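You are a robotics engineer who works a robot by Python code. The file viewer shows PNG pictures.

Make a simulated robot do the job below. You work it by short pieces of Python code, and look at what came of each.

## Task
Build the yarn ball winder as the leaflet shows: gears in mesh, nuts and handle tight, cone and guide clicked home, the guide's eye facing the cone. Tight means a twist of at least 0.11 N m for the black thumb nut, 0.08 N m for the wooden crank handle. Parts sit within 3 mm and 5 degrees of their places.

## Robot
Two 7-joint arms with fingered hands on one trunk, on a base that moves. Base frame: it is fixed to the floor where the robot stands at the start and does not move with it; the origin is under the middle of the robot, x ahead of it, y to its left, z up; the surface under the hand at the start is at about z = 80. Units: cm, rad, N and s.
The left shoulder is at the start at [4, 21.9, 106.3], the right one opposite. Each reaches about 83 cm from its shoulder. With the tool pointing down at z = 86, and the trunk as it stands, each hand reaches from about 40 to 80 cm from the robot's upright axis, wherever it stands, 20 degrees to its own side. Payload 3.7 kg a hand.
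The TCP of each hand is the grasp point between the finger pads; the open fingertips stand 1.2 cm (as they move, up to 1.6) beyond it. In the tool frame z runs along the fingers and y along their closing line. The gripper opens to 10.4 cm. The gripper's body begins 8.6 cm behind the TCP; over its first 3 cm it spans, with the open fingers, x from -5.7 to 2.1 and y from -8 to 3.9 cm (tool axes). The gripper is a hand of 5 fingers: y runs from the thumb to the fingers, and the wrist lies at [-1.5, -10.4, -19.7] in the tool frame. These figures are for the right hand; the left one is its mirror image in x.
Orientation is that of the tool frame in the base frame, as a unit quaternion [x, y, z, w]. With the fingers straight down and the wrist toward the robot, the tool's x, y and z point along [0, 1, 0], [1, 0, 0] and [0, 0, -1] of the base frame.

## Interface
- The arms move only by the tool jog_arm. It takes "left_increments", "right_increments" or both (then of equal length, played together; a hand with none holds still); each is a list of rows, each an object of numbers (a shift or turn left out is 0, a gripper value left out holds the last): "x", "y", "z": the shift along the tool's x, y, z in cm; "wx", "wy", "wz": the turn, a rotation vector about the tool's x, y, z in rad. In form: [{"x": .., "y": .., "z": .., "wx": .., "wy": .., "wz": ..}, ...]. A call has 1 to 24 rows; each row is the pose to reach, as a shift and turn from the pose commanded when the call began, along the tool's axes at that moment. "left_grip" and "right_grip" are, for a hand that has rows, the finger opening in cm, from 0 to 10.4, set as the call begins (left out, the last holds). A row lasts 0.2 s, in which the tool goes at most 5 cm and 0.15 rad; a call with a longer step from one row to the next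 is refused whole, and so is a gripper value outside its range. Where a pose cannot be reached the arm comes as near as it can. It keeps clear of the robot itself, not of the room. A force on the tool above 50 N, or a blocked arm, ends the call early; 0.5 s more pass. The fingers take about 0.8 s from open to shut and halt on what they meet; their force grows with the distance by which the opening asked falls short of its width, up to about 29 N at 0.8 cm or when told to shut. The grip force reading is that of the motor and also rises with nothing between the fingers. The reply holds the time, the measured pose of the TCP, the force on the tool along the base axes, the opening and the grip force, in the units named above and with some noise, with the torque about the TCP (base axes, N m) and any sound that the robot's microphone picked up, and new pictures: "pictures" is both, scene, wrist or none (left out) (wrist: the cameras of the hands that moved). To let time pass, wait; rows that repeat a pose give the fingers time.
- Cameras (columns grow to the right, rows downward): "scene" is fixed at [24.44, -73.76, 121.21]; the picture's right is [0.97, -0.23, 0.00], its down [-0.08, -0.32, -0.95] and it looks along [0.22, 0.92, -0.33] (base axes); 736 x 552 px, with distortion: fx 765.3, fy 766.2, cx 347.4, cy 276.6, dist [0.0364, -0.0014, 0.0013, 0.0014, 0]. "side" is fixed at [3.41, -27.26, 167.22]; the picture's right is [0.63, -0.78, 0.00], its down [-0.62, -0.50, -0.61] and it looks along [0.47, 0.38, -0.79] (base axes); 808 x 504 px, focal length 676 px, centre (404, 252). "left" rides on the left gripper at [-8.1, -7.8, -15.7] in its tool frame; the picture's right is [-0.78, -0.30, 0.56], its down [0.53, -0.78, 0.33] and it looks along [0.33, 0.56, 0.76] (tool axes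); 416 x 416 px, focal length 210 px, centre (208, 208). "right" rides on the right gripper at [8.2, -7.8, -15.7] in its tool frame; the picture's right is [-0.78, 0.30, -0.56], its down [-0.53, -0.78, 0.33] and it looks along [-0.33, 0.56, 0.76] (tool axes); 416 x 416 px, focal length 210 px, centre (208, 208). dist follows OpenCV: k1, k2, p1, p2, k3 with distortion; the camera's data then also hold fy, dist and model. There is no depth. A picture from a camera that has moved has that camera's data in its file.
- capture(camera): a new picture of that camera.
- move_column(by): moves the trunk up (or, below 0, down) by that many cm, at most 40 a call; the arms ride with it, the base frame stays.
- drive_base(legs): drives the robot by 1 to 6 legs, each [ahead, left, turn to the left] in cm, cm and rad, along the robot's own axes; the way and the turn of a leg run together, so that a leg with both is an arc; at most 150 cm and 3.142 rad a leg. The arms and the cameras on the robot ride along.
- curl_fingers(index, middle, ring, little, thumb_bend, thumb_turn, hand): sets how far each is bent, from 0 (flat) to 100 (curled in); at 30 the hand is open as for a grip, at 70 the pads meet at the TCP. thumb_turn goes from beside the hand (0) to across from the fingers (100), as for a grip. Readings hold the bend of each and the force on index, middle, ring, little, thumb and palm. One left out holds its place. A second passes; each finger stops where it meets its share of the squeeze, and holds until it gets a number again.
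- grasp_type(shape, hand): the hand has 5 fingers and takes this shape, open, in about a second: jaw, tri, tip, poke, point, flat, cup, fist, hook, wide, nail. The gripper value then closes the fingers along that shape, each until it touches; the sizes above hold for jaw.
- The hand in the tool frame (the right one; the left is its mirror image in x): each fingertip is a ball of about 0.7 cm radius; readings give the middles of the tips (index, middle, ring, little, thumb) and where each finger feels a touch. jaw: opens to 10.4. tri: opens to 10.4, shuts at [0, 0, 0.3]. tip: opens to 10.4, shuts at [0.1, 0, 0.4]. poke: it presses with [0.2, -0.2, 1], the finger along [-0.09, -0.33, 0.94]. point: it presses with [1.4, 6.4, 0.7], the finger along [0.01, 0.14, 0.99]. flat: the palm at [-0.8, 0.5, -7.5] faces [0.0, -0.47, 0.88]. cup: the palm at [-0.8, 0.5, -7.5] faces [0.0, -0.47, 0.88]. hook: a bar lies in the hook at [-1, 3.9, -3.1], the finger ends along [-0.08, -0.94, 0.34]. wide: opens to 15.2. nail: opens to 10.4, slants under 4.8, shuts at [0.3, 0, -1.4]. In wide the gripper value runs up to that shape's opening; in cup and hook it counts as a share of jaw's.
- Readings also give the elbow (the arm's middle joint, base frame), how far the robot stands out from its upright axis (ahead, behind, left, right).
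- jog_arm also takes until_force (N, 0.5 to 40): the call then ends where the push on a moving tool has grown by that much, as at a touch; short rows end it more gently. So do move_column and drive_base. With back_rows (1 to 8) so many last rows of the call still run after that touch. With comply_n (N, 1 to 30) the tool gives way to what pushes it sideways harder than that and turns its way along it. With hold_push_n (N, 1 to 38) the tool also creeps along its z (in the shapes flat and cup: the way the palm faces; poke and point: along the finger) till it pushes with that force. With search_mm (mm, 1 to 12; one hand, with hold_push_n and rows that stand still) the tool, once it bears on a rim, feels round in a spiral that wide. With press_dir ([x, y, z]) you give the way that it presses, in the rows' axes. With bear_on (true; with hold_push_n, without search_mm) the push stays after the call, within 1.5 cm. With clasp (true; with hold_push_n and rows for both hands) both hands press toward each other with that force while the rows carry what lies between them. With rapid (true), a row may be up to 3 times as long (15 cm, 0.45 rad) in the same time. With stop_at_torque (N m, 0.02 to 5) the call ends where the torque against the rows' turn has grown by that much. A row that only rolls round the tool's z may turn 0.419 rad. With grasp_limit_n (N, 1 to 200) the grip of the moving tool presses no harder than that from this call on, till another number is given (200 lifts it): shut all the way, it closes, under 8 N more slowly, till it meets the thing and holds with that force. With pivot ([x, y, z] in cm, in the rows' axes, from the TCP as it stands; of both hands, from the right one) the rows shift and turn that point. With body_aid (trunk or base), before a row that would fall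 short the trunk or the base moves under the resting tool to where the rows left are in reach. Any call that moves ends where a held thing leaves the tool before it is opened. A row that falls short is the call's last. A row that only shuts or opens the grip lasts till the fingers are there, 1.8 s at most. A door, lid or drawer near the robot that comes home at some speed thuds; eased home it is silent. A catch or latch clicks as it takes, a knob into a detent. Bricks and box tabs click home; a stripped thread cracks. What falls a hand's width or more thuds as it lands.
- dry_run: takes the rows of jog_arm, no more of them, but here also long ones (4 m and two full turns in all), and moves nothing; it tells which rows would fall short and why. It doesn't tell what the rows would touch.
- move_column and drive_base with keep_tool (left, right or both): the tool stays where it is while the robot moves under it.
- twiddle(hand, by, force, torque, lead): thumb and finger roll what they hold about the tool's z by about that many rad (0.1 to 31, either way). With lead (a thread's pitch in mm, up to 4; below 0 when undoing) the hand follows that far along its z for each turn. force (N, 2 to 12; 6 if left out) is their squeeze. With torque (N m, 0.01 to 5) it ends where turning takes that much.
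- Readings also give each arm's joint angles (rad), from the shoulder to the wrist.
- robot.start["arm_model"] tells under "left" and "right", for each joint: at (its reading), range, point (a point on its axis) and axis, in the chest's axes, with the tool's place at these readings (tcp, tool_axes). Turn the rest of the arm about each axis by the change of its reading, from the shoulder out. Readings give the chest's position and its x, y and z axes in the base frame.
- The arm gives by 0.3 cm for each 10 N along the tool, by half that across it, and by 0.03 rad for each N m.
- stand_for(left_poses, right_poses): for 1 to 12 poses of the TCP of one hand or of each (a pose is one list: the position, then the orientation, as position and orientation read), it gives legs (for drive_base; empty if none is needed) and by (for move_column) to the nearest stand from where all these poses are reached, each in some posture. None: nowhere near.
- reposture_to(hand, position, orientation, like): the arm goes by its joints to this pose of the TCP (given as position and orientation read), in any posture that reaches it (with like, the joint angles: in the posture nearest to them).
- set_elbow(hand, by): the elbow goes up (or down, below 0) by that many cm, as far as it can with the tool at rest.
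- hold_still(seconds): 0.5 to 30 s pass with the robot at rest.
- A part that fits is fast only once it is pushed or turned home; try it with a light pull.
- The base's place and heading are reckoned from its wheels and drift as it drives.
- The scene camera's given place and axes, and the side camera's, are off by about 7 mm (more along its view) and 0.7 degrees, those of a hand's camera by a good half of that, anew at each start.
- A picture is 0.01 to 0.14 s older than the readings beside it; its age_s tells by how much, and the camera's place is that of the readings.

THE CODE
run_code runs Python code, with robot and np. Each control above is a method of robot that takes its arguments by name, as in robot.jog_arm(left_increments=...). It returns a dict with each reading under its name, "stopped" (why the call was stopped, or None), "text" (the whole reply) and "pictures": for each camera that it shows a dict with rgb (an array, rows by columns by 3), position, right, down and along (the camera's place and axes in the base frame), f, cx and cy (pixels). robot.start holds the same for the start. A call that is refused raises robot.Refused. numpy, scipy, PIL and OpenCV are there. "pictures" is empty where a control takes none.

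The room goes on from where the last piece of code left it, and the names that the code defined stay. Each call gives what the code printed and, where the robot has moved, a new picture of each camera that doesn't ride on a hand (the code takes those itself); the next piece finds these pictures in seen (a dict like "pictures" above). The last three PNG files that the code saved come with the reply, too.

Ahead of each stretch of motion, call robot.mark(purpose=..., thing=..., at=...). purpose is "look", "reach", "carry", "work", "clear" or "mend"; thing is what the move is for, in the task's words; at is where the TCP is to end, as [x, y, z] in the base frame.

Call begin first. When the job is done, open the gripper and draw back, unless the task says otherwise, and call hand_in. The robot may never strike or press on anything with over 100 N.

Request:
begin()

```text
The code runs in /workdir/runs/start0.
time_s: 0.0
left_position: [46.32, 24.03, 111.06]
left_orientation: [0.707, 0.707, -0.001, -0.001]
left_contact_force: [0.1, 0.1, -0.6]
left_moment: [-0.02, 0.0, 0.01]
left_grip_width: 10.35
left_gripper_force: 0.1
left_shape: jaw
left_bend: [30.0, 30.0, 30.0, 30.0, 30.0, 97.0]
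left_finger forces: [0.0, 0.0, 0.0, 0.0, 0.1, 0.0]
left_fingertips: [[-0.6, 5.77, 0.27], [1.16, 5.84, 0.46], [2.8, 6.06, 0.04], [4.26, 5.7, -1.88], [0.0, -5.91, 0.13]]
left_joint angles: [1.644, 0.792, -0.764, 1.834, 1.257, -2.012, 0.81]
left_elbow: [27.01, 43.43, 109.38]
right_position: [47.77, -18.7, 111.0]
right_orientation: [0.707, 0.707, -0.001, -0.001]
right_contact_force: [0.3, 0.3, -0.3]
right_moment: [-0.02, 0.0, -0.02]
right_grip_width: 10.36
right_gripper_force: 0.0
right_shape: jaw
right_bend: [30.0, 30.0, 30.0, 30.0, 30.0, 97.0]
right_finger forces: [0.0, 0.0, 0.1, 0.0, 0.0, 0.1]
right_fingertips: [[0.58, 5.78, 0.31], [-1.1, 5.92, 0.39], [-2.78, 5.86, -0.03], [-4.3, 5.66, -1.92], [-0.05, -5.94, 0.28]]
right_joint angles: [1.728, 0.686, -0.908, 1.792, -1.885, 1.962, -2.224]
right_elbow: [29.34, -40.79, 111.44]
trunk travel left (down, up): [-30.0, 17.1]
robot x, y, heading: [0.05, 0.13, -0.006]
stands out: [55.4, 39.8, 51.5, 48.6]
chest position: [0.27, 0.02, 106.25]
chest axes: [[1.0, 0.0, -0.0018], [0.0, 1.0, -0.0002], [0.0018, 0.0002, 1.0]]
at 0 s; pictures: scene, side
```

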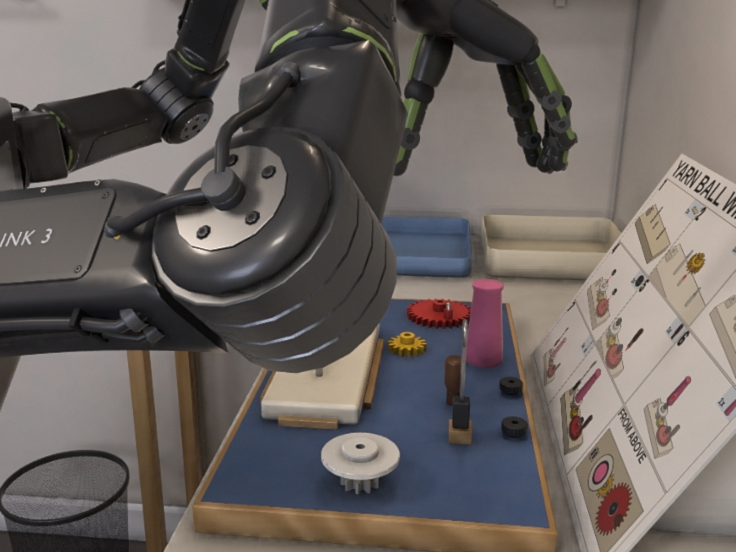

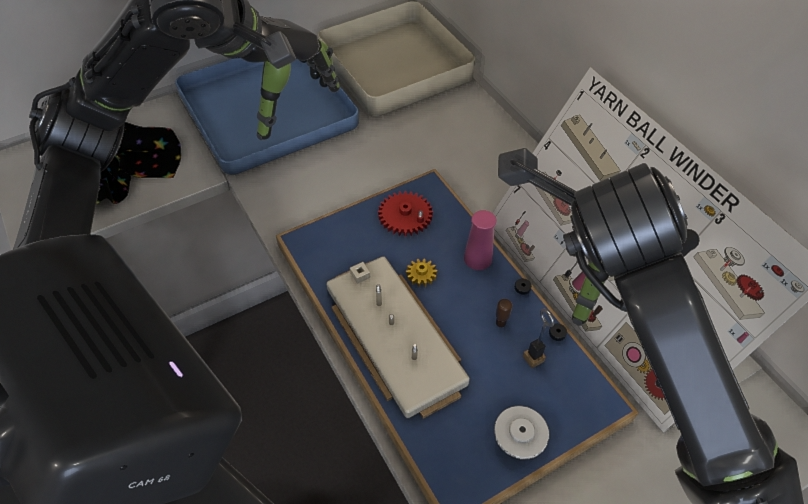

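```python
from PIL import Image
import cv2, json
print(robot.start.keys())
P={}
for c in ['scene','side','left','right']:
    r=robot.capture(camera=c)
    p=r['pictures'][c]
    P[c]=p
    print(c,{k:v for k,v in p.items() if k!='rgb'})
    Image.fromarray(p['rgb']).save(f'{c}0.png')
def up(p,name,box=None,s=3):
    im=Image.fromarray(p['rgb'])
    if box: im=im.crop(box)
    im=im.resize((int(im.width*s),int(im.height*s)),Image.LANCZOS); im.save(name)
up(P['left'],'l.png',s=2.4);up(P['right'],'r.png',s=2.4)
print(robot.start['arm_model'])
import os;print(os.getcwd())
```

```text
dict_keys(['stopped', 'text', 'time_s', 'left_position', 'left_orientation', 'left_contact_force', 'left_moment', 'left_grip_width', 'left_gripper_force', 'left_shape', 'left_bend', 'left_finger forces', 'left_fingertips', 'left_joint angles', 'left_elbow', 'right_position', 'right_orientation', 'right_contact_force', 'right_moment', 'right_grip_width', 'right_gripper_force', 'right_shape', 'right_bend', 'right_finger forces', 'right_fingertips', 'right_joint angles', 'right_elbow', 'trunk travel left (down, up)', 'robot x, y, heading', 'stands out', 'chest position', 'chest axes', 'pictures', 'arm_model'])
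scene {'position': array([ 24.44, -73.76, 121.21]), 'right': array([ 0.9723, -0.2336,  0.    ]), 'down': array([-0.0764, -0.3179, -0.9451]), 'along': array([ 0.2208,  0.9189, -0.3269]), 'f': 765.3, 'cx': 347.4, 'cy': 276.6, 'fy': 766.2, 'dist': array([ 0.0364, -0.0014,  0.0013,  0.0014,  0.    ]), 'model': 'radial', 'age_s': 0.083}
side {'position': array([  3.41, -27.26, 167.22]), 'right': array([ 0.6281, -0.7781,  0.    ]), 'down': array([-0.617 , -0.4981, -0.6092]), 'along': array([ 0.4741,  0.3827, -0.793 ]), 'f': 676.0, 'cx': 404.0, 'cy': 252.0, 'age_s': 0.06}
left {'position': array([ 38.68,  16.12, 126.74]), 'right': array([-0.2964, -0.7765, -0.5562]), 'down': array([-0.7768,  0.5347, -0.3325]), 'along': array([ 0.5555,  0.3335, -0.7617]), 'f': 210.1, 'cx': 208.0, 'cy': 208.0, 'age_s': 0.045}
right {'position': array([ 39.86, -10.46, 126.63]), 'right': array([ 0.2973, -0.7751,  0.5575]), 'down': array([-0.777 , -0.5357, -0.3305]), 'along': array([ 0.5548, -0.3349, -0.7616]), 'f': 210.1, 'cx': 208.0, 'cy': 208.0, 'age_s': 0.049}
{'left': {'at': [1.64445, 0.7922, -0.76498, 1.83452, 1.25716, -2.01149, 0.81036], 'range': [[-1.15192, 2.96706], [-0.40143, 2.56563], [-2.56563, 2.56563], [0.03491, 2.51327], [-2.86234, 2.86234], [-2.00713, 2.00713], [-3.00197, 3.00197]], 'point': [[3.81, 15.04, 0.07], [3.81, 21.89, 0.07], [10.47, 28.67, 0.58], [26.89, 43.5, 3.27], [30.72, 38.48, 10.48], [35.49, 25.44, 24.74], [38.81, 25.44, 20.36]], 'axis': [[0.0, -1.0, -0.0002], [-0.0753, -0.0002, 0.9972], [-0.7002, -0.7119, -0.053], [0.5643, -0.5065, -0.6519], [-0.2396, 0.6552, -0.7164], [-0.5774, -0.6894, -0.4374], [-0.6037, -0.0002, 0.7972]], 'slides': [False, False, False, False, False, False, False], 'tcp': [45.98, 23.94, 5.04], 'tool_axes': [[-0.0003, 1.0, 0.0], [1.0, 0.0003, 0.0024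], [0.0024, 0.0, -1.0]]}, 'right': {'at': [1.7284, 0.68591, -0.90827, 1.7928, -1.88583, 1.96158, -2.22337], 'range': [[-1.15192, 2.96706], [-0.40143, 2.56563], [-2.56563, 2.56563], [0.03491, 2.51327], [-2.86234, 2.86234], [-2.00713, 2.00713], [-3.00197, 3.00197]], 'point': [[3.81, -15.09, 0.06], [3.81, -21.94, 0.06], [11.08, -27.97, 1.23], [28.83, -40.81, 5.33], [32.54, -34.9, 11.89], [36.87, -20.27, 24.69], [40.19, -20.27, 20.31]], 'axis': [[0.0, -1.0, -0.0002], [0.1588, 0.0002, -0.9873], [0.764, -0.6335, 0.1227], [-0.5099, -0.4761, 0.7165], [0.2175, 0.7345, 0.6428], [-0.6334, 0.6073, -0.4796], [0.6038, 0.0002, -0.7972]], 'slides': [False, False, False, False, False, False, False], 'tcp': [47.36, -18.77, 4.99], 'tool_axes': [[0.0, 1.0, 0.0002], [1.0, 0.0, 0.0025], [0.0025, 0.0002, -1.0]]}}
/workdir/runs/start0
at 0 s; pictures: right0.png, l.png, r.png
```

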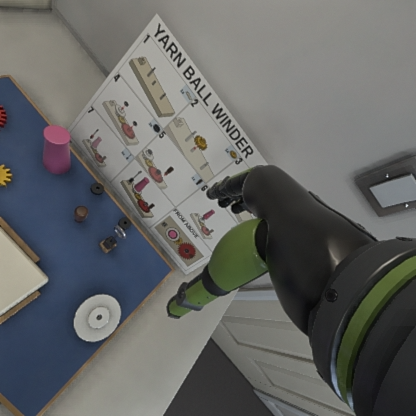

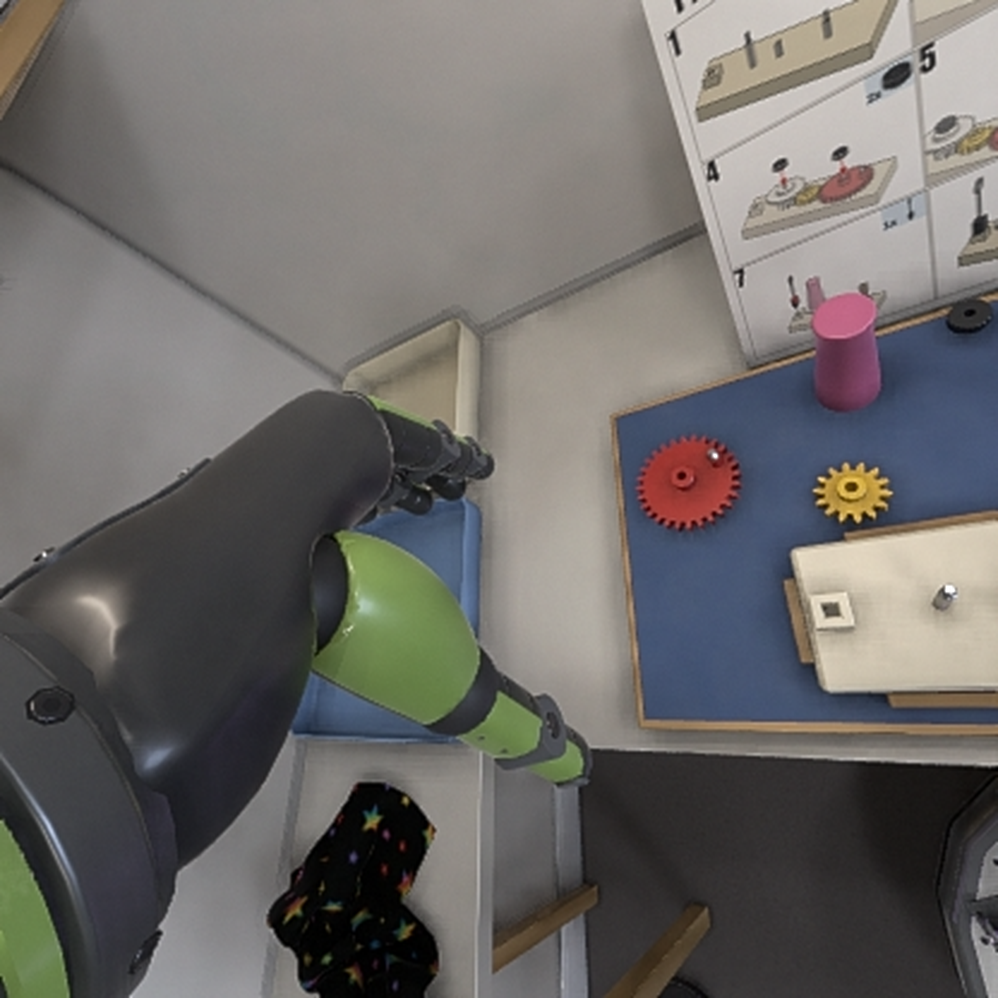

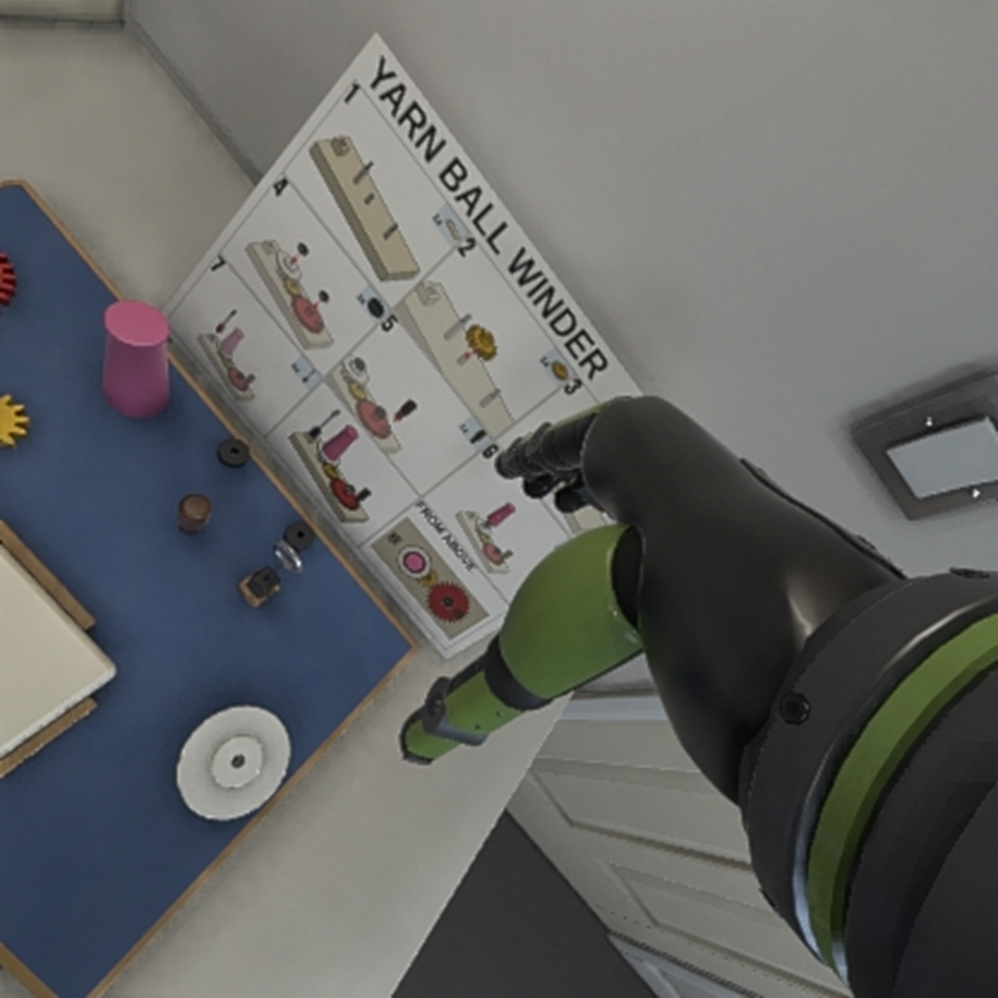

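```python
def cap(c,n=1):
    ps=[robot.capture(camera=c)['pictures'][c] for i in range(n)]
    p=dict(ps[-1]); p['rgb']=np.mean([q['rgb'].astype(float) for q in ps],0).round().astype(np.uint8)
    return p
for c in ['scene','side','left','right']:
    P[c]=cap(c,8)
P0={c:P[c] for c in P}
def ray(p,u,v):
    if 'dist' in p:
        K=np.array([[p['f'],0,p['cx']],[0,p.get('fy',p['f']),p['cy']],[0,0,1]])
        x,y=cv2.undistortPoints(np.array([[[u,v]]],float),K,np.array(p['dist'])).ravel()
    else:
        x,y=(u-p['cx'])/p['f'],(v-p['cy'])/p['f']
    d=x*np.array(p['right'])+y*np.array(p['down'])+np.array(p['along'])
    return np.array(p['position'],float),d/np.linalg.norm(d)
def proj(p,X):
    X=np.atleast_2d(np.array(X,float))-np.array(p['position'])
    c=np.stack([X@np.array(p['right']),X@np.array(p['down']),X@np.array(p['along'])],1)
    x=c[:,0]/c[:,2];y=c[:,1]/c[:,2]
    if 'dist' in p:
        k1,k2,p1,p2,k3=p['dist'];r2=x*x+y*y;f=1+k1*r2+k2*r2*r2+k3*r2**3
        x,y=x*f+2*p1*x*y+p2*(r2+2*x*x),y*f+p1*(r2+2*y*y)+2*p2*x*y
    o=np.stack([x*p['f']+p['cx'],y*p.get('fy',p['f'])+p['cy']],1)
    return o[0] if len(o)==1 else o
def onz(p,u,v,z):
    o,d=ray(p,u,v);return o+d*(z-o[2])/d[2]
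def tri(obs):
    A=np.zeros((3,3));b=np.zeros(3);R=[]
    for p,u,v in obs:
        o,d=ray(p,u,v);M=np.eye(3)-np.outer(d,d);A+=M;b+=M@o;R.append((o,M))
    X=np.linalg.solve(A,b)
    return X,[round(float(np.linalg.norm(M@(X-o))),2) for o,M in R]
up(P['scene'],'a.png',(520,140,736,552),3.5)
up(P['side'],'b.png',(480,50,808,440),3.5)
up(P['right'],'c.png',(50,0,290,290),4.5)
```

```text
at 0 s; pictures: a.png, b.png, c.png
```

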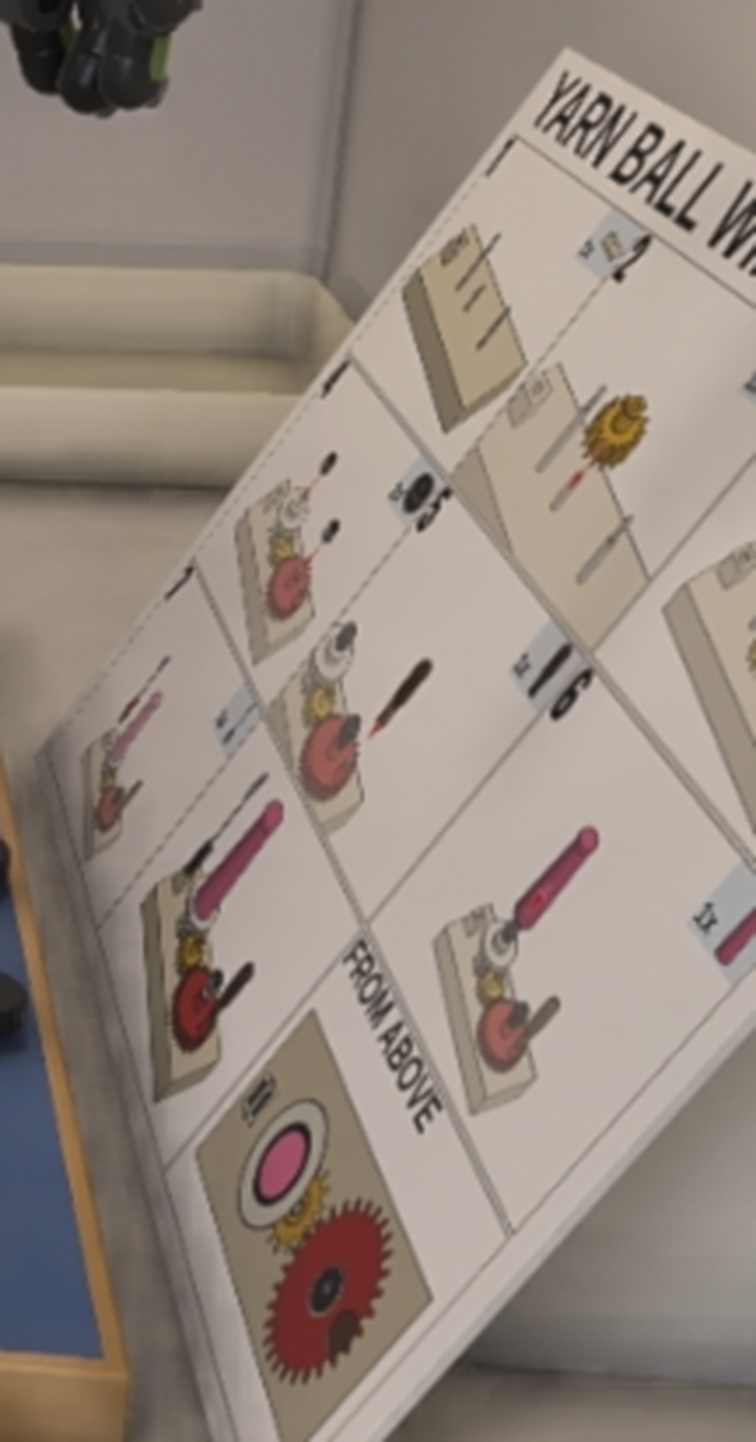

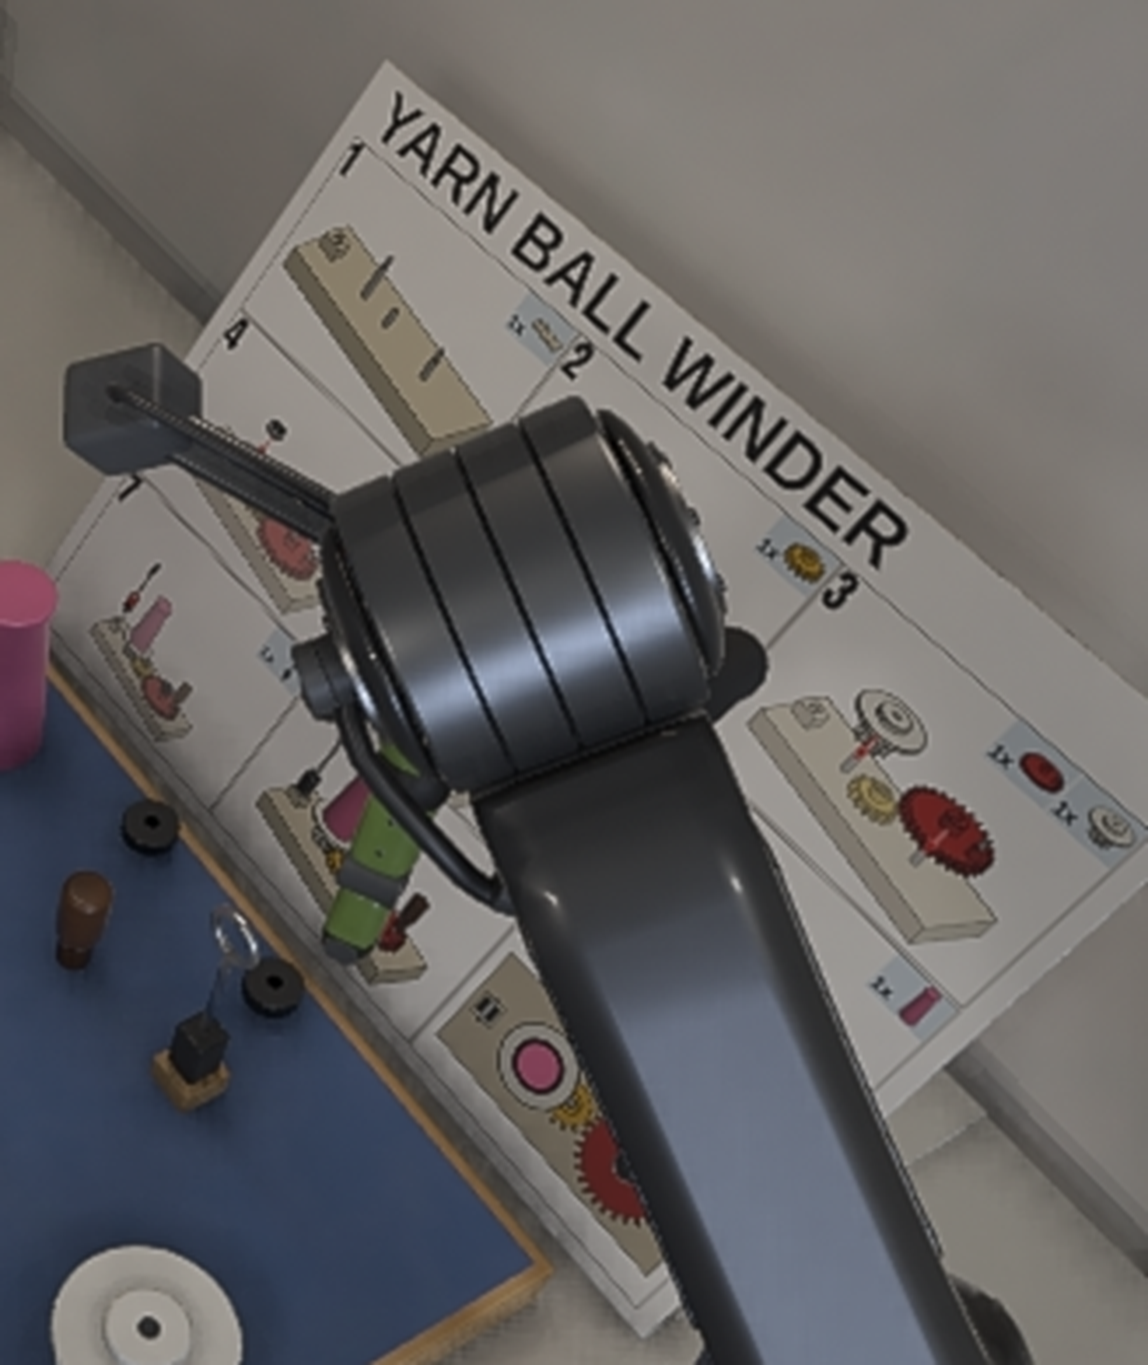

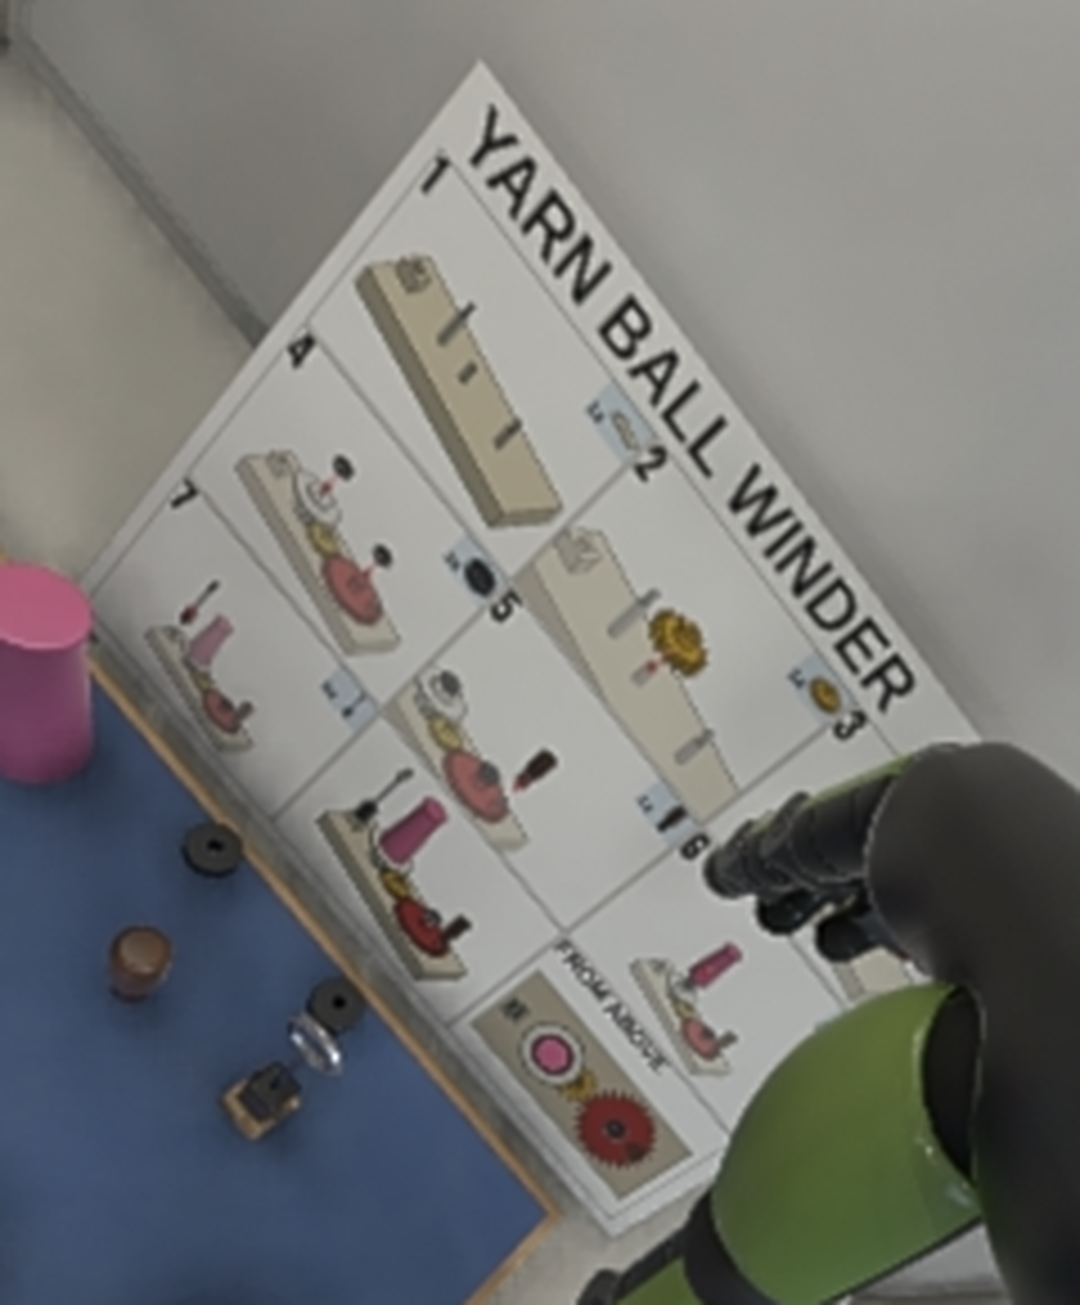

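```python
up(P['scene'],'a.png',(230,260,560,520),4)
up(P['side'],'b.png',(310,170,600,480),4.2)
up(P['left'],'c.png',(240,100,416,320),6)
```

```text
at 0 s; pictures: a.png, b.png, c.png
```

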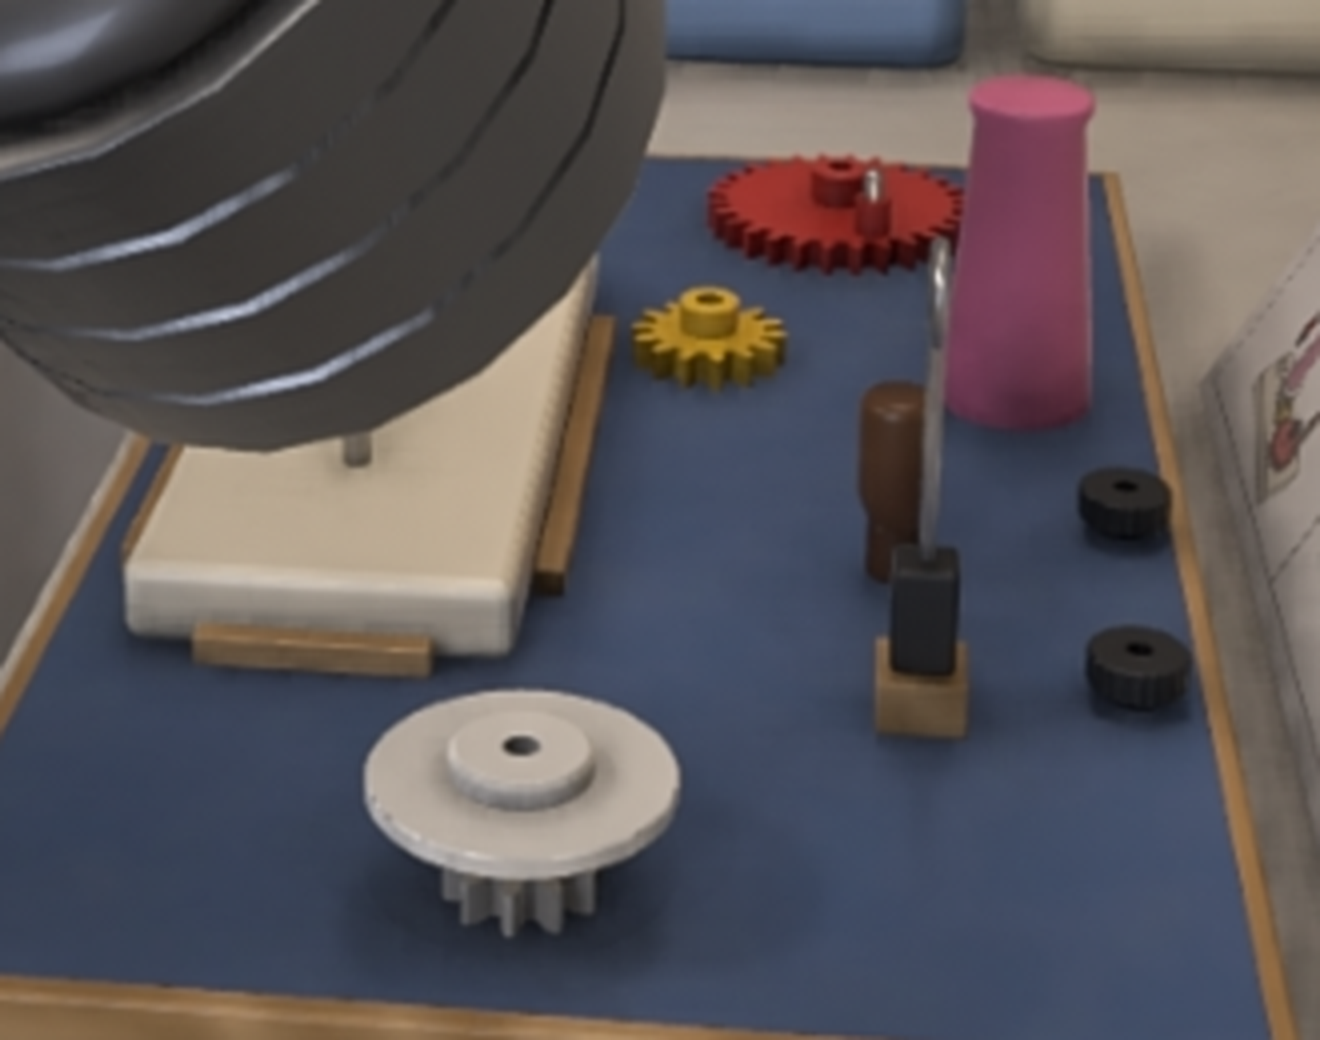

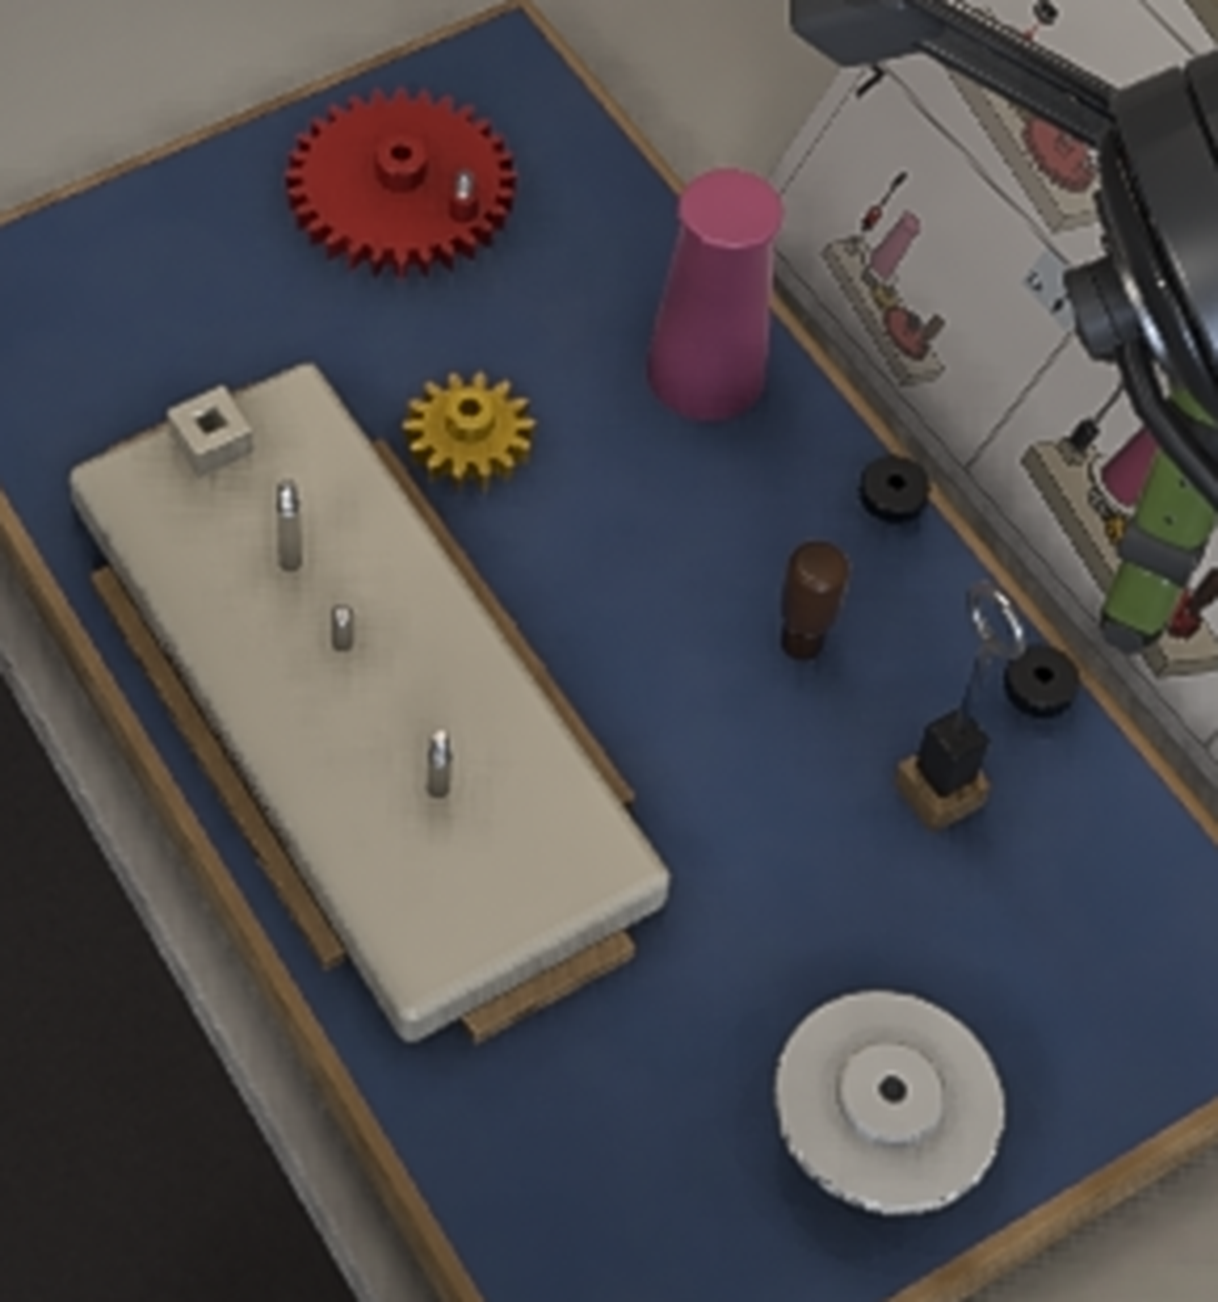

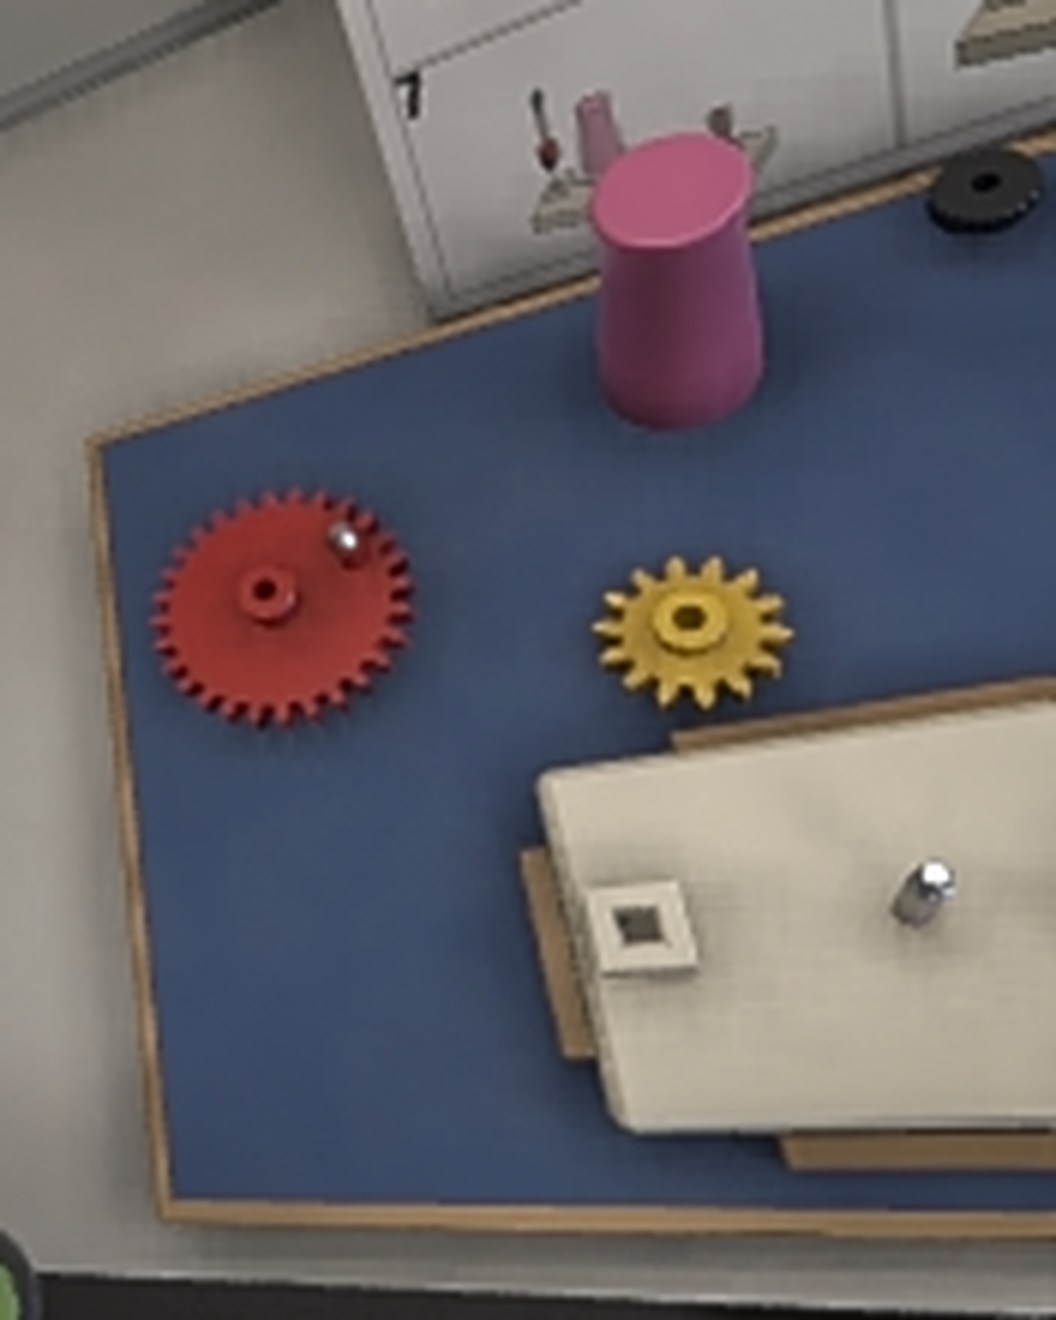

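```python
def zoom(p,name,box,s=None,pts=None,grid=10,gamma=1.0):
    # crop with pixel ticks; pixel centres at integer coordinates
    x0,y0,x1,y1=box
    if s is None: s=int(1200/max(x1-x0,y1-y0))
    im=p['rgb'] if isinstance(p,dict) else p
    if gamma!=1: im=(255*(im/255.)**gamma).astype(np.uint8)
    M=np.array([[s,0,-x0*s+0],[0,s,-y0*s+0]],float)
    o=cv2.warpAffine(im,M,((x1-x0)*s,(y1-y0)*s),flags=cv2.INTER_CUBIC)
    o=np.ascontiguousarray(o)
    for x in range((x0//grid+1)*grid,x1,grid):
        cv2.line(o,((x-x0)*s,0),((x-x0)*s,8),(255,255,0),1);cv2.putText(o,str(x),((x-x0)*s-12,20),0,0.38,(255,255,0),1)
    for y in range((y0//grid+1)*grid,y1,grid):
        cv2.line(o,(0,(y-y0)*s),(8,(y-y0)*s),(255,255,0),1);cv2.putText(o,str(y),(10,(y-y0)*s+4),0,0.38,(255,255,0),1)
    if pts is not None:
        for q in np.atleast_2d(pts):
            c=(int(round((q[0]-x0)*s)),int(round((q[1]-y0)*s)))
            cv2.circle(o,c,2,(0,255,0),-1)
    if name: Image.fromarray(o).save(name)
    return o
zoom(P['right'],'c.png',(0,60,200,416),4)
zoom(P['side'],'b.png',(260,160,660,504),3)
zoom(P['scene'],'a.png',(180,200,640,552),3)
```

```text
at 0 s; pictures: c.png, b.png, a.png
```

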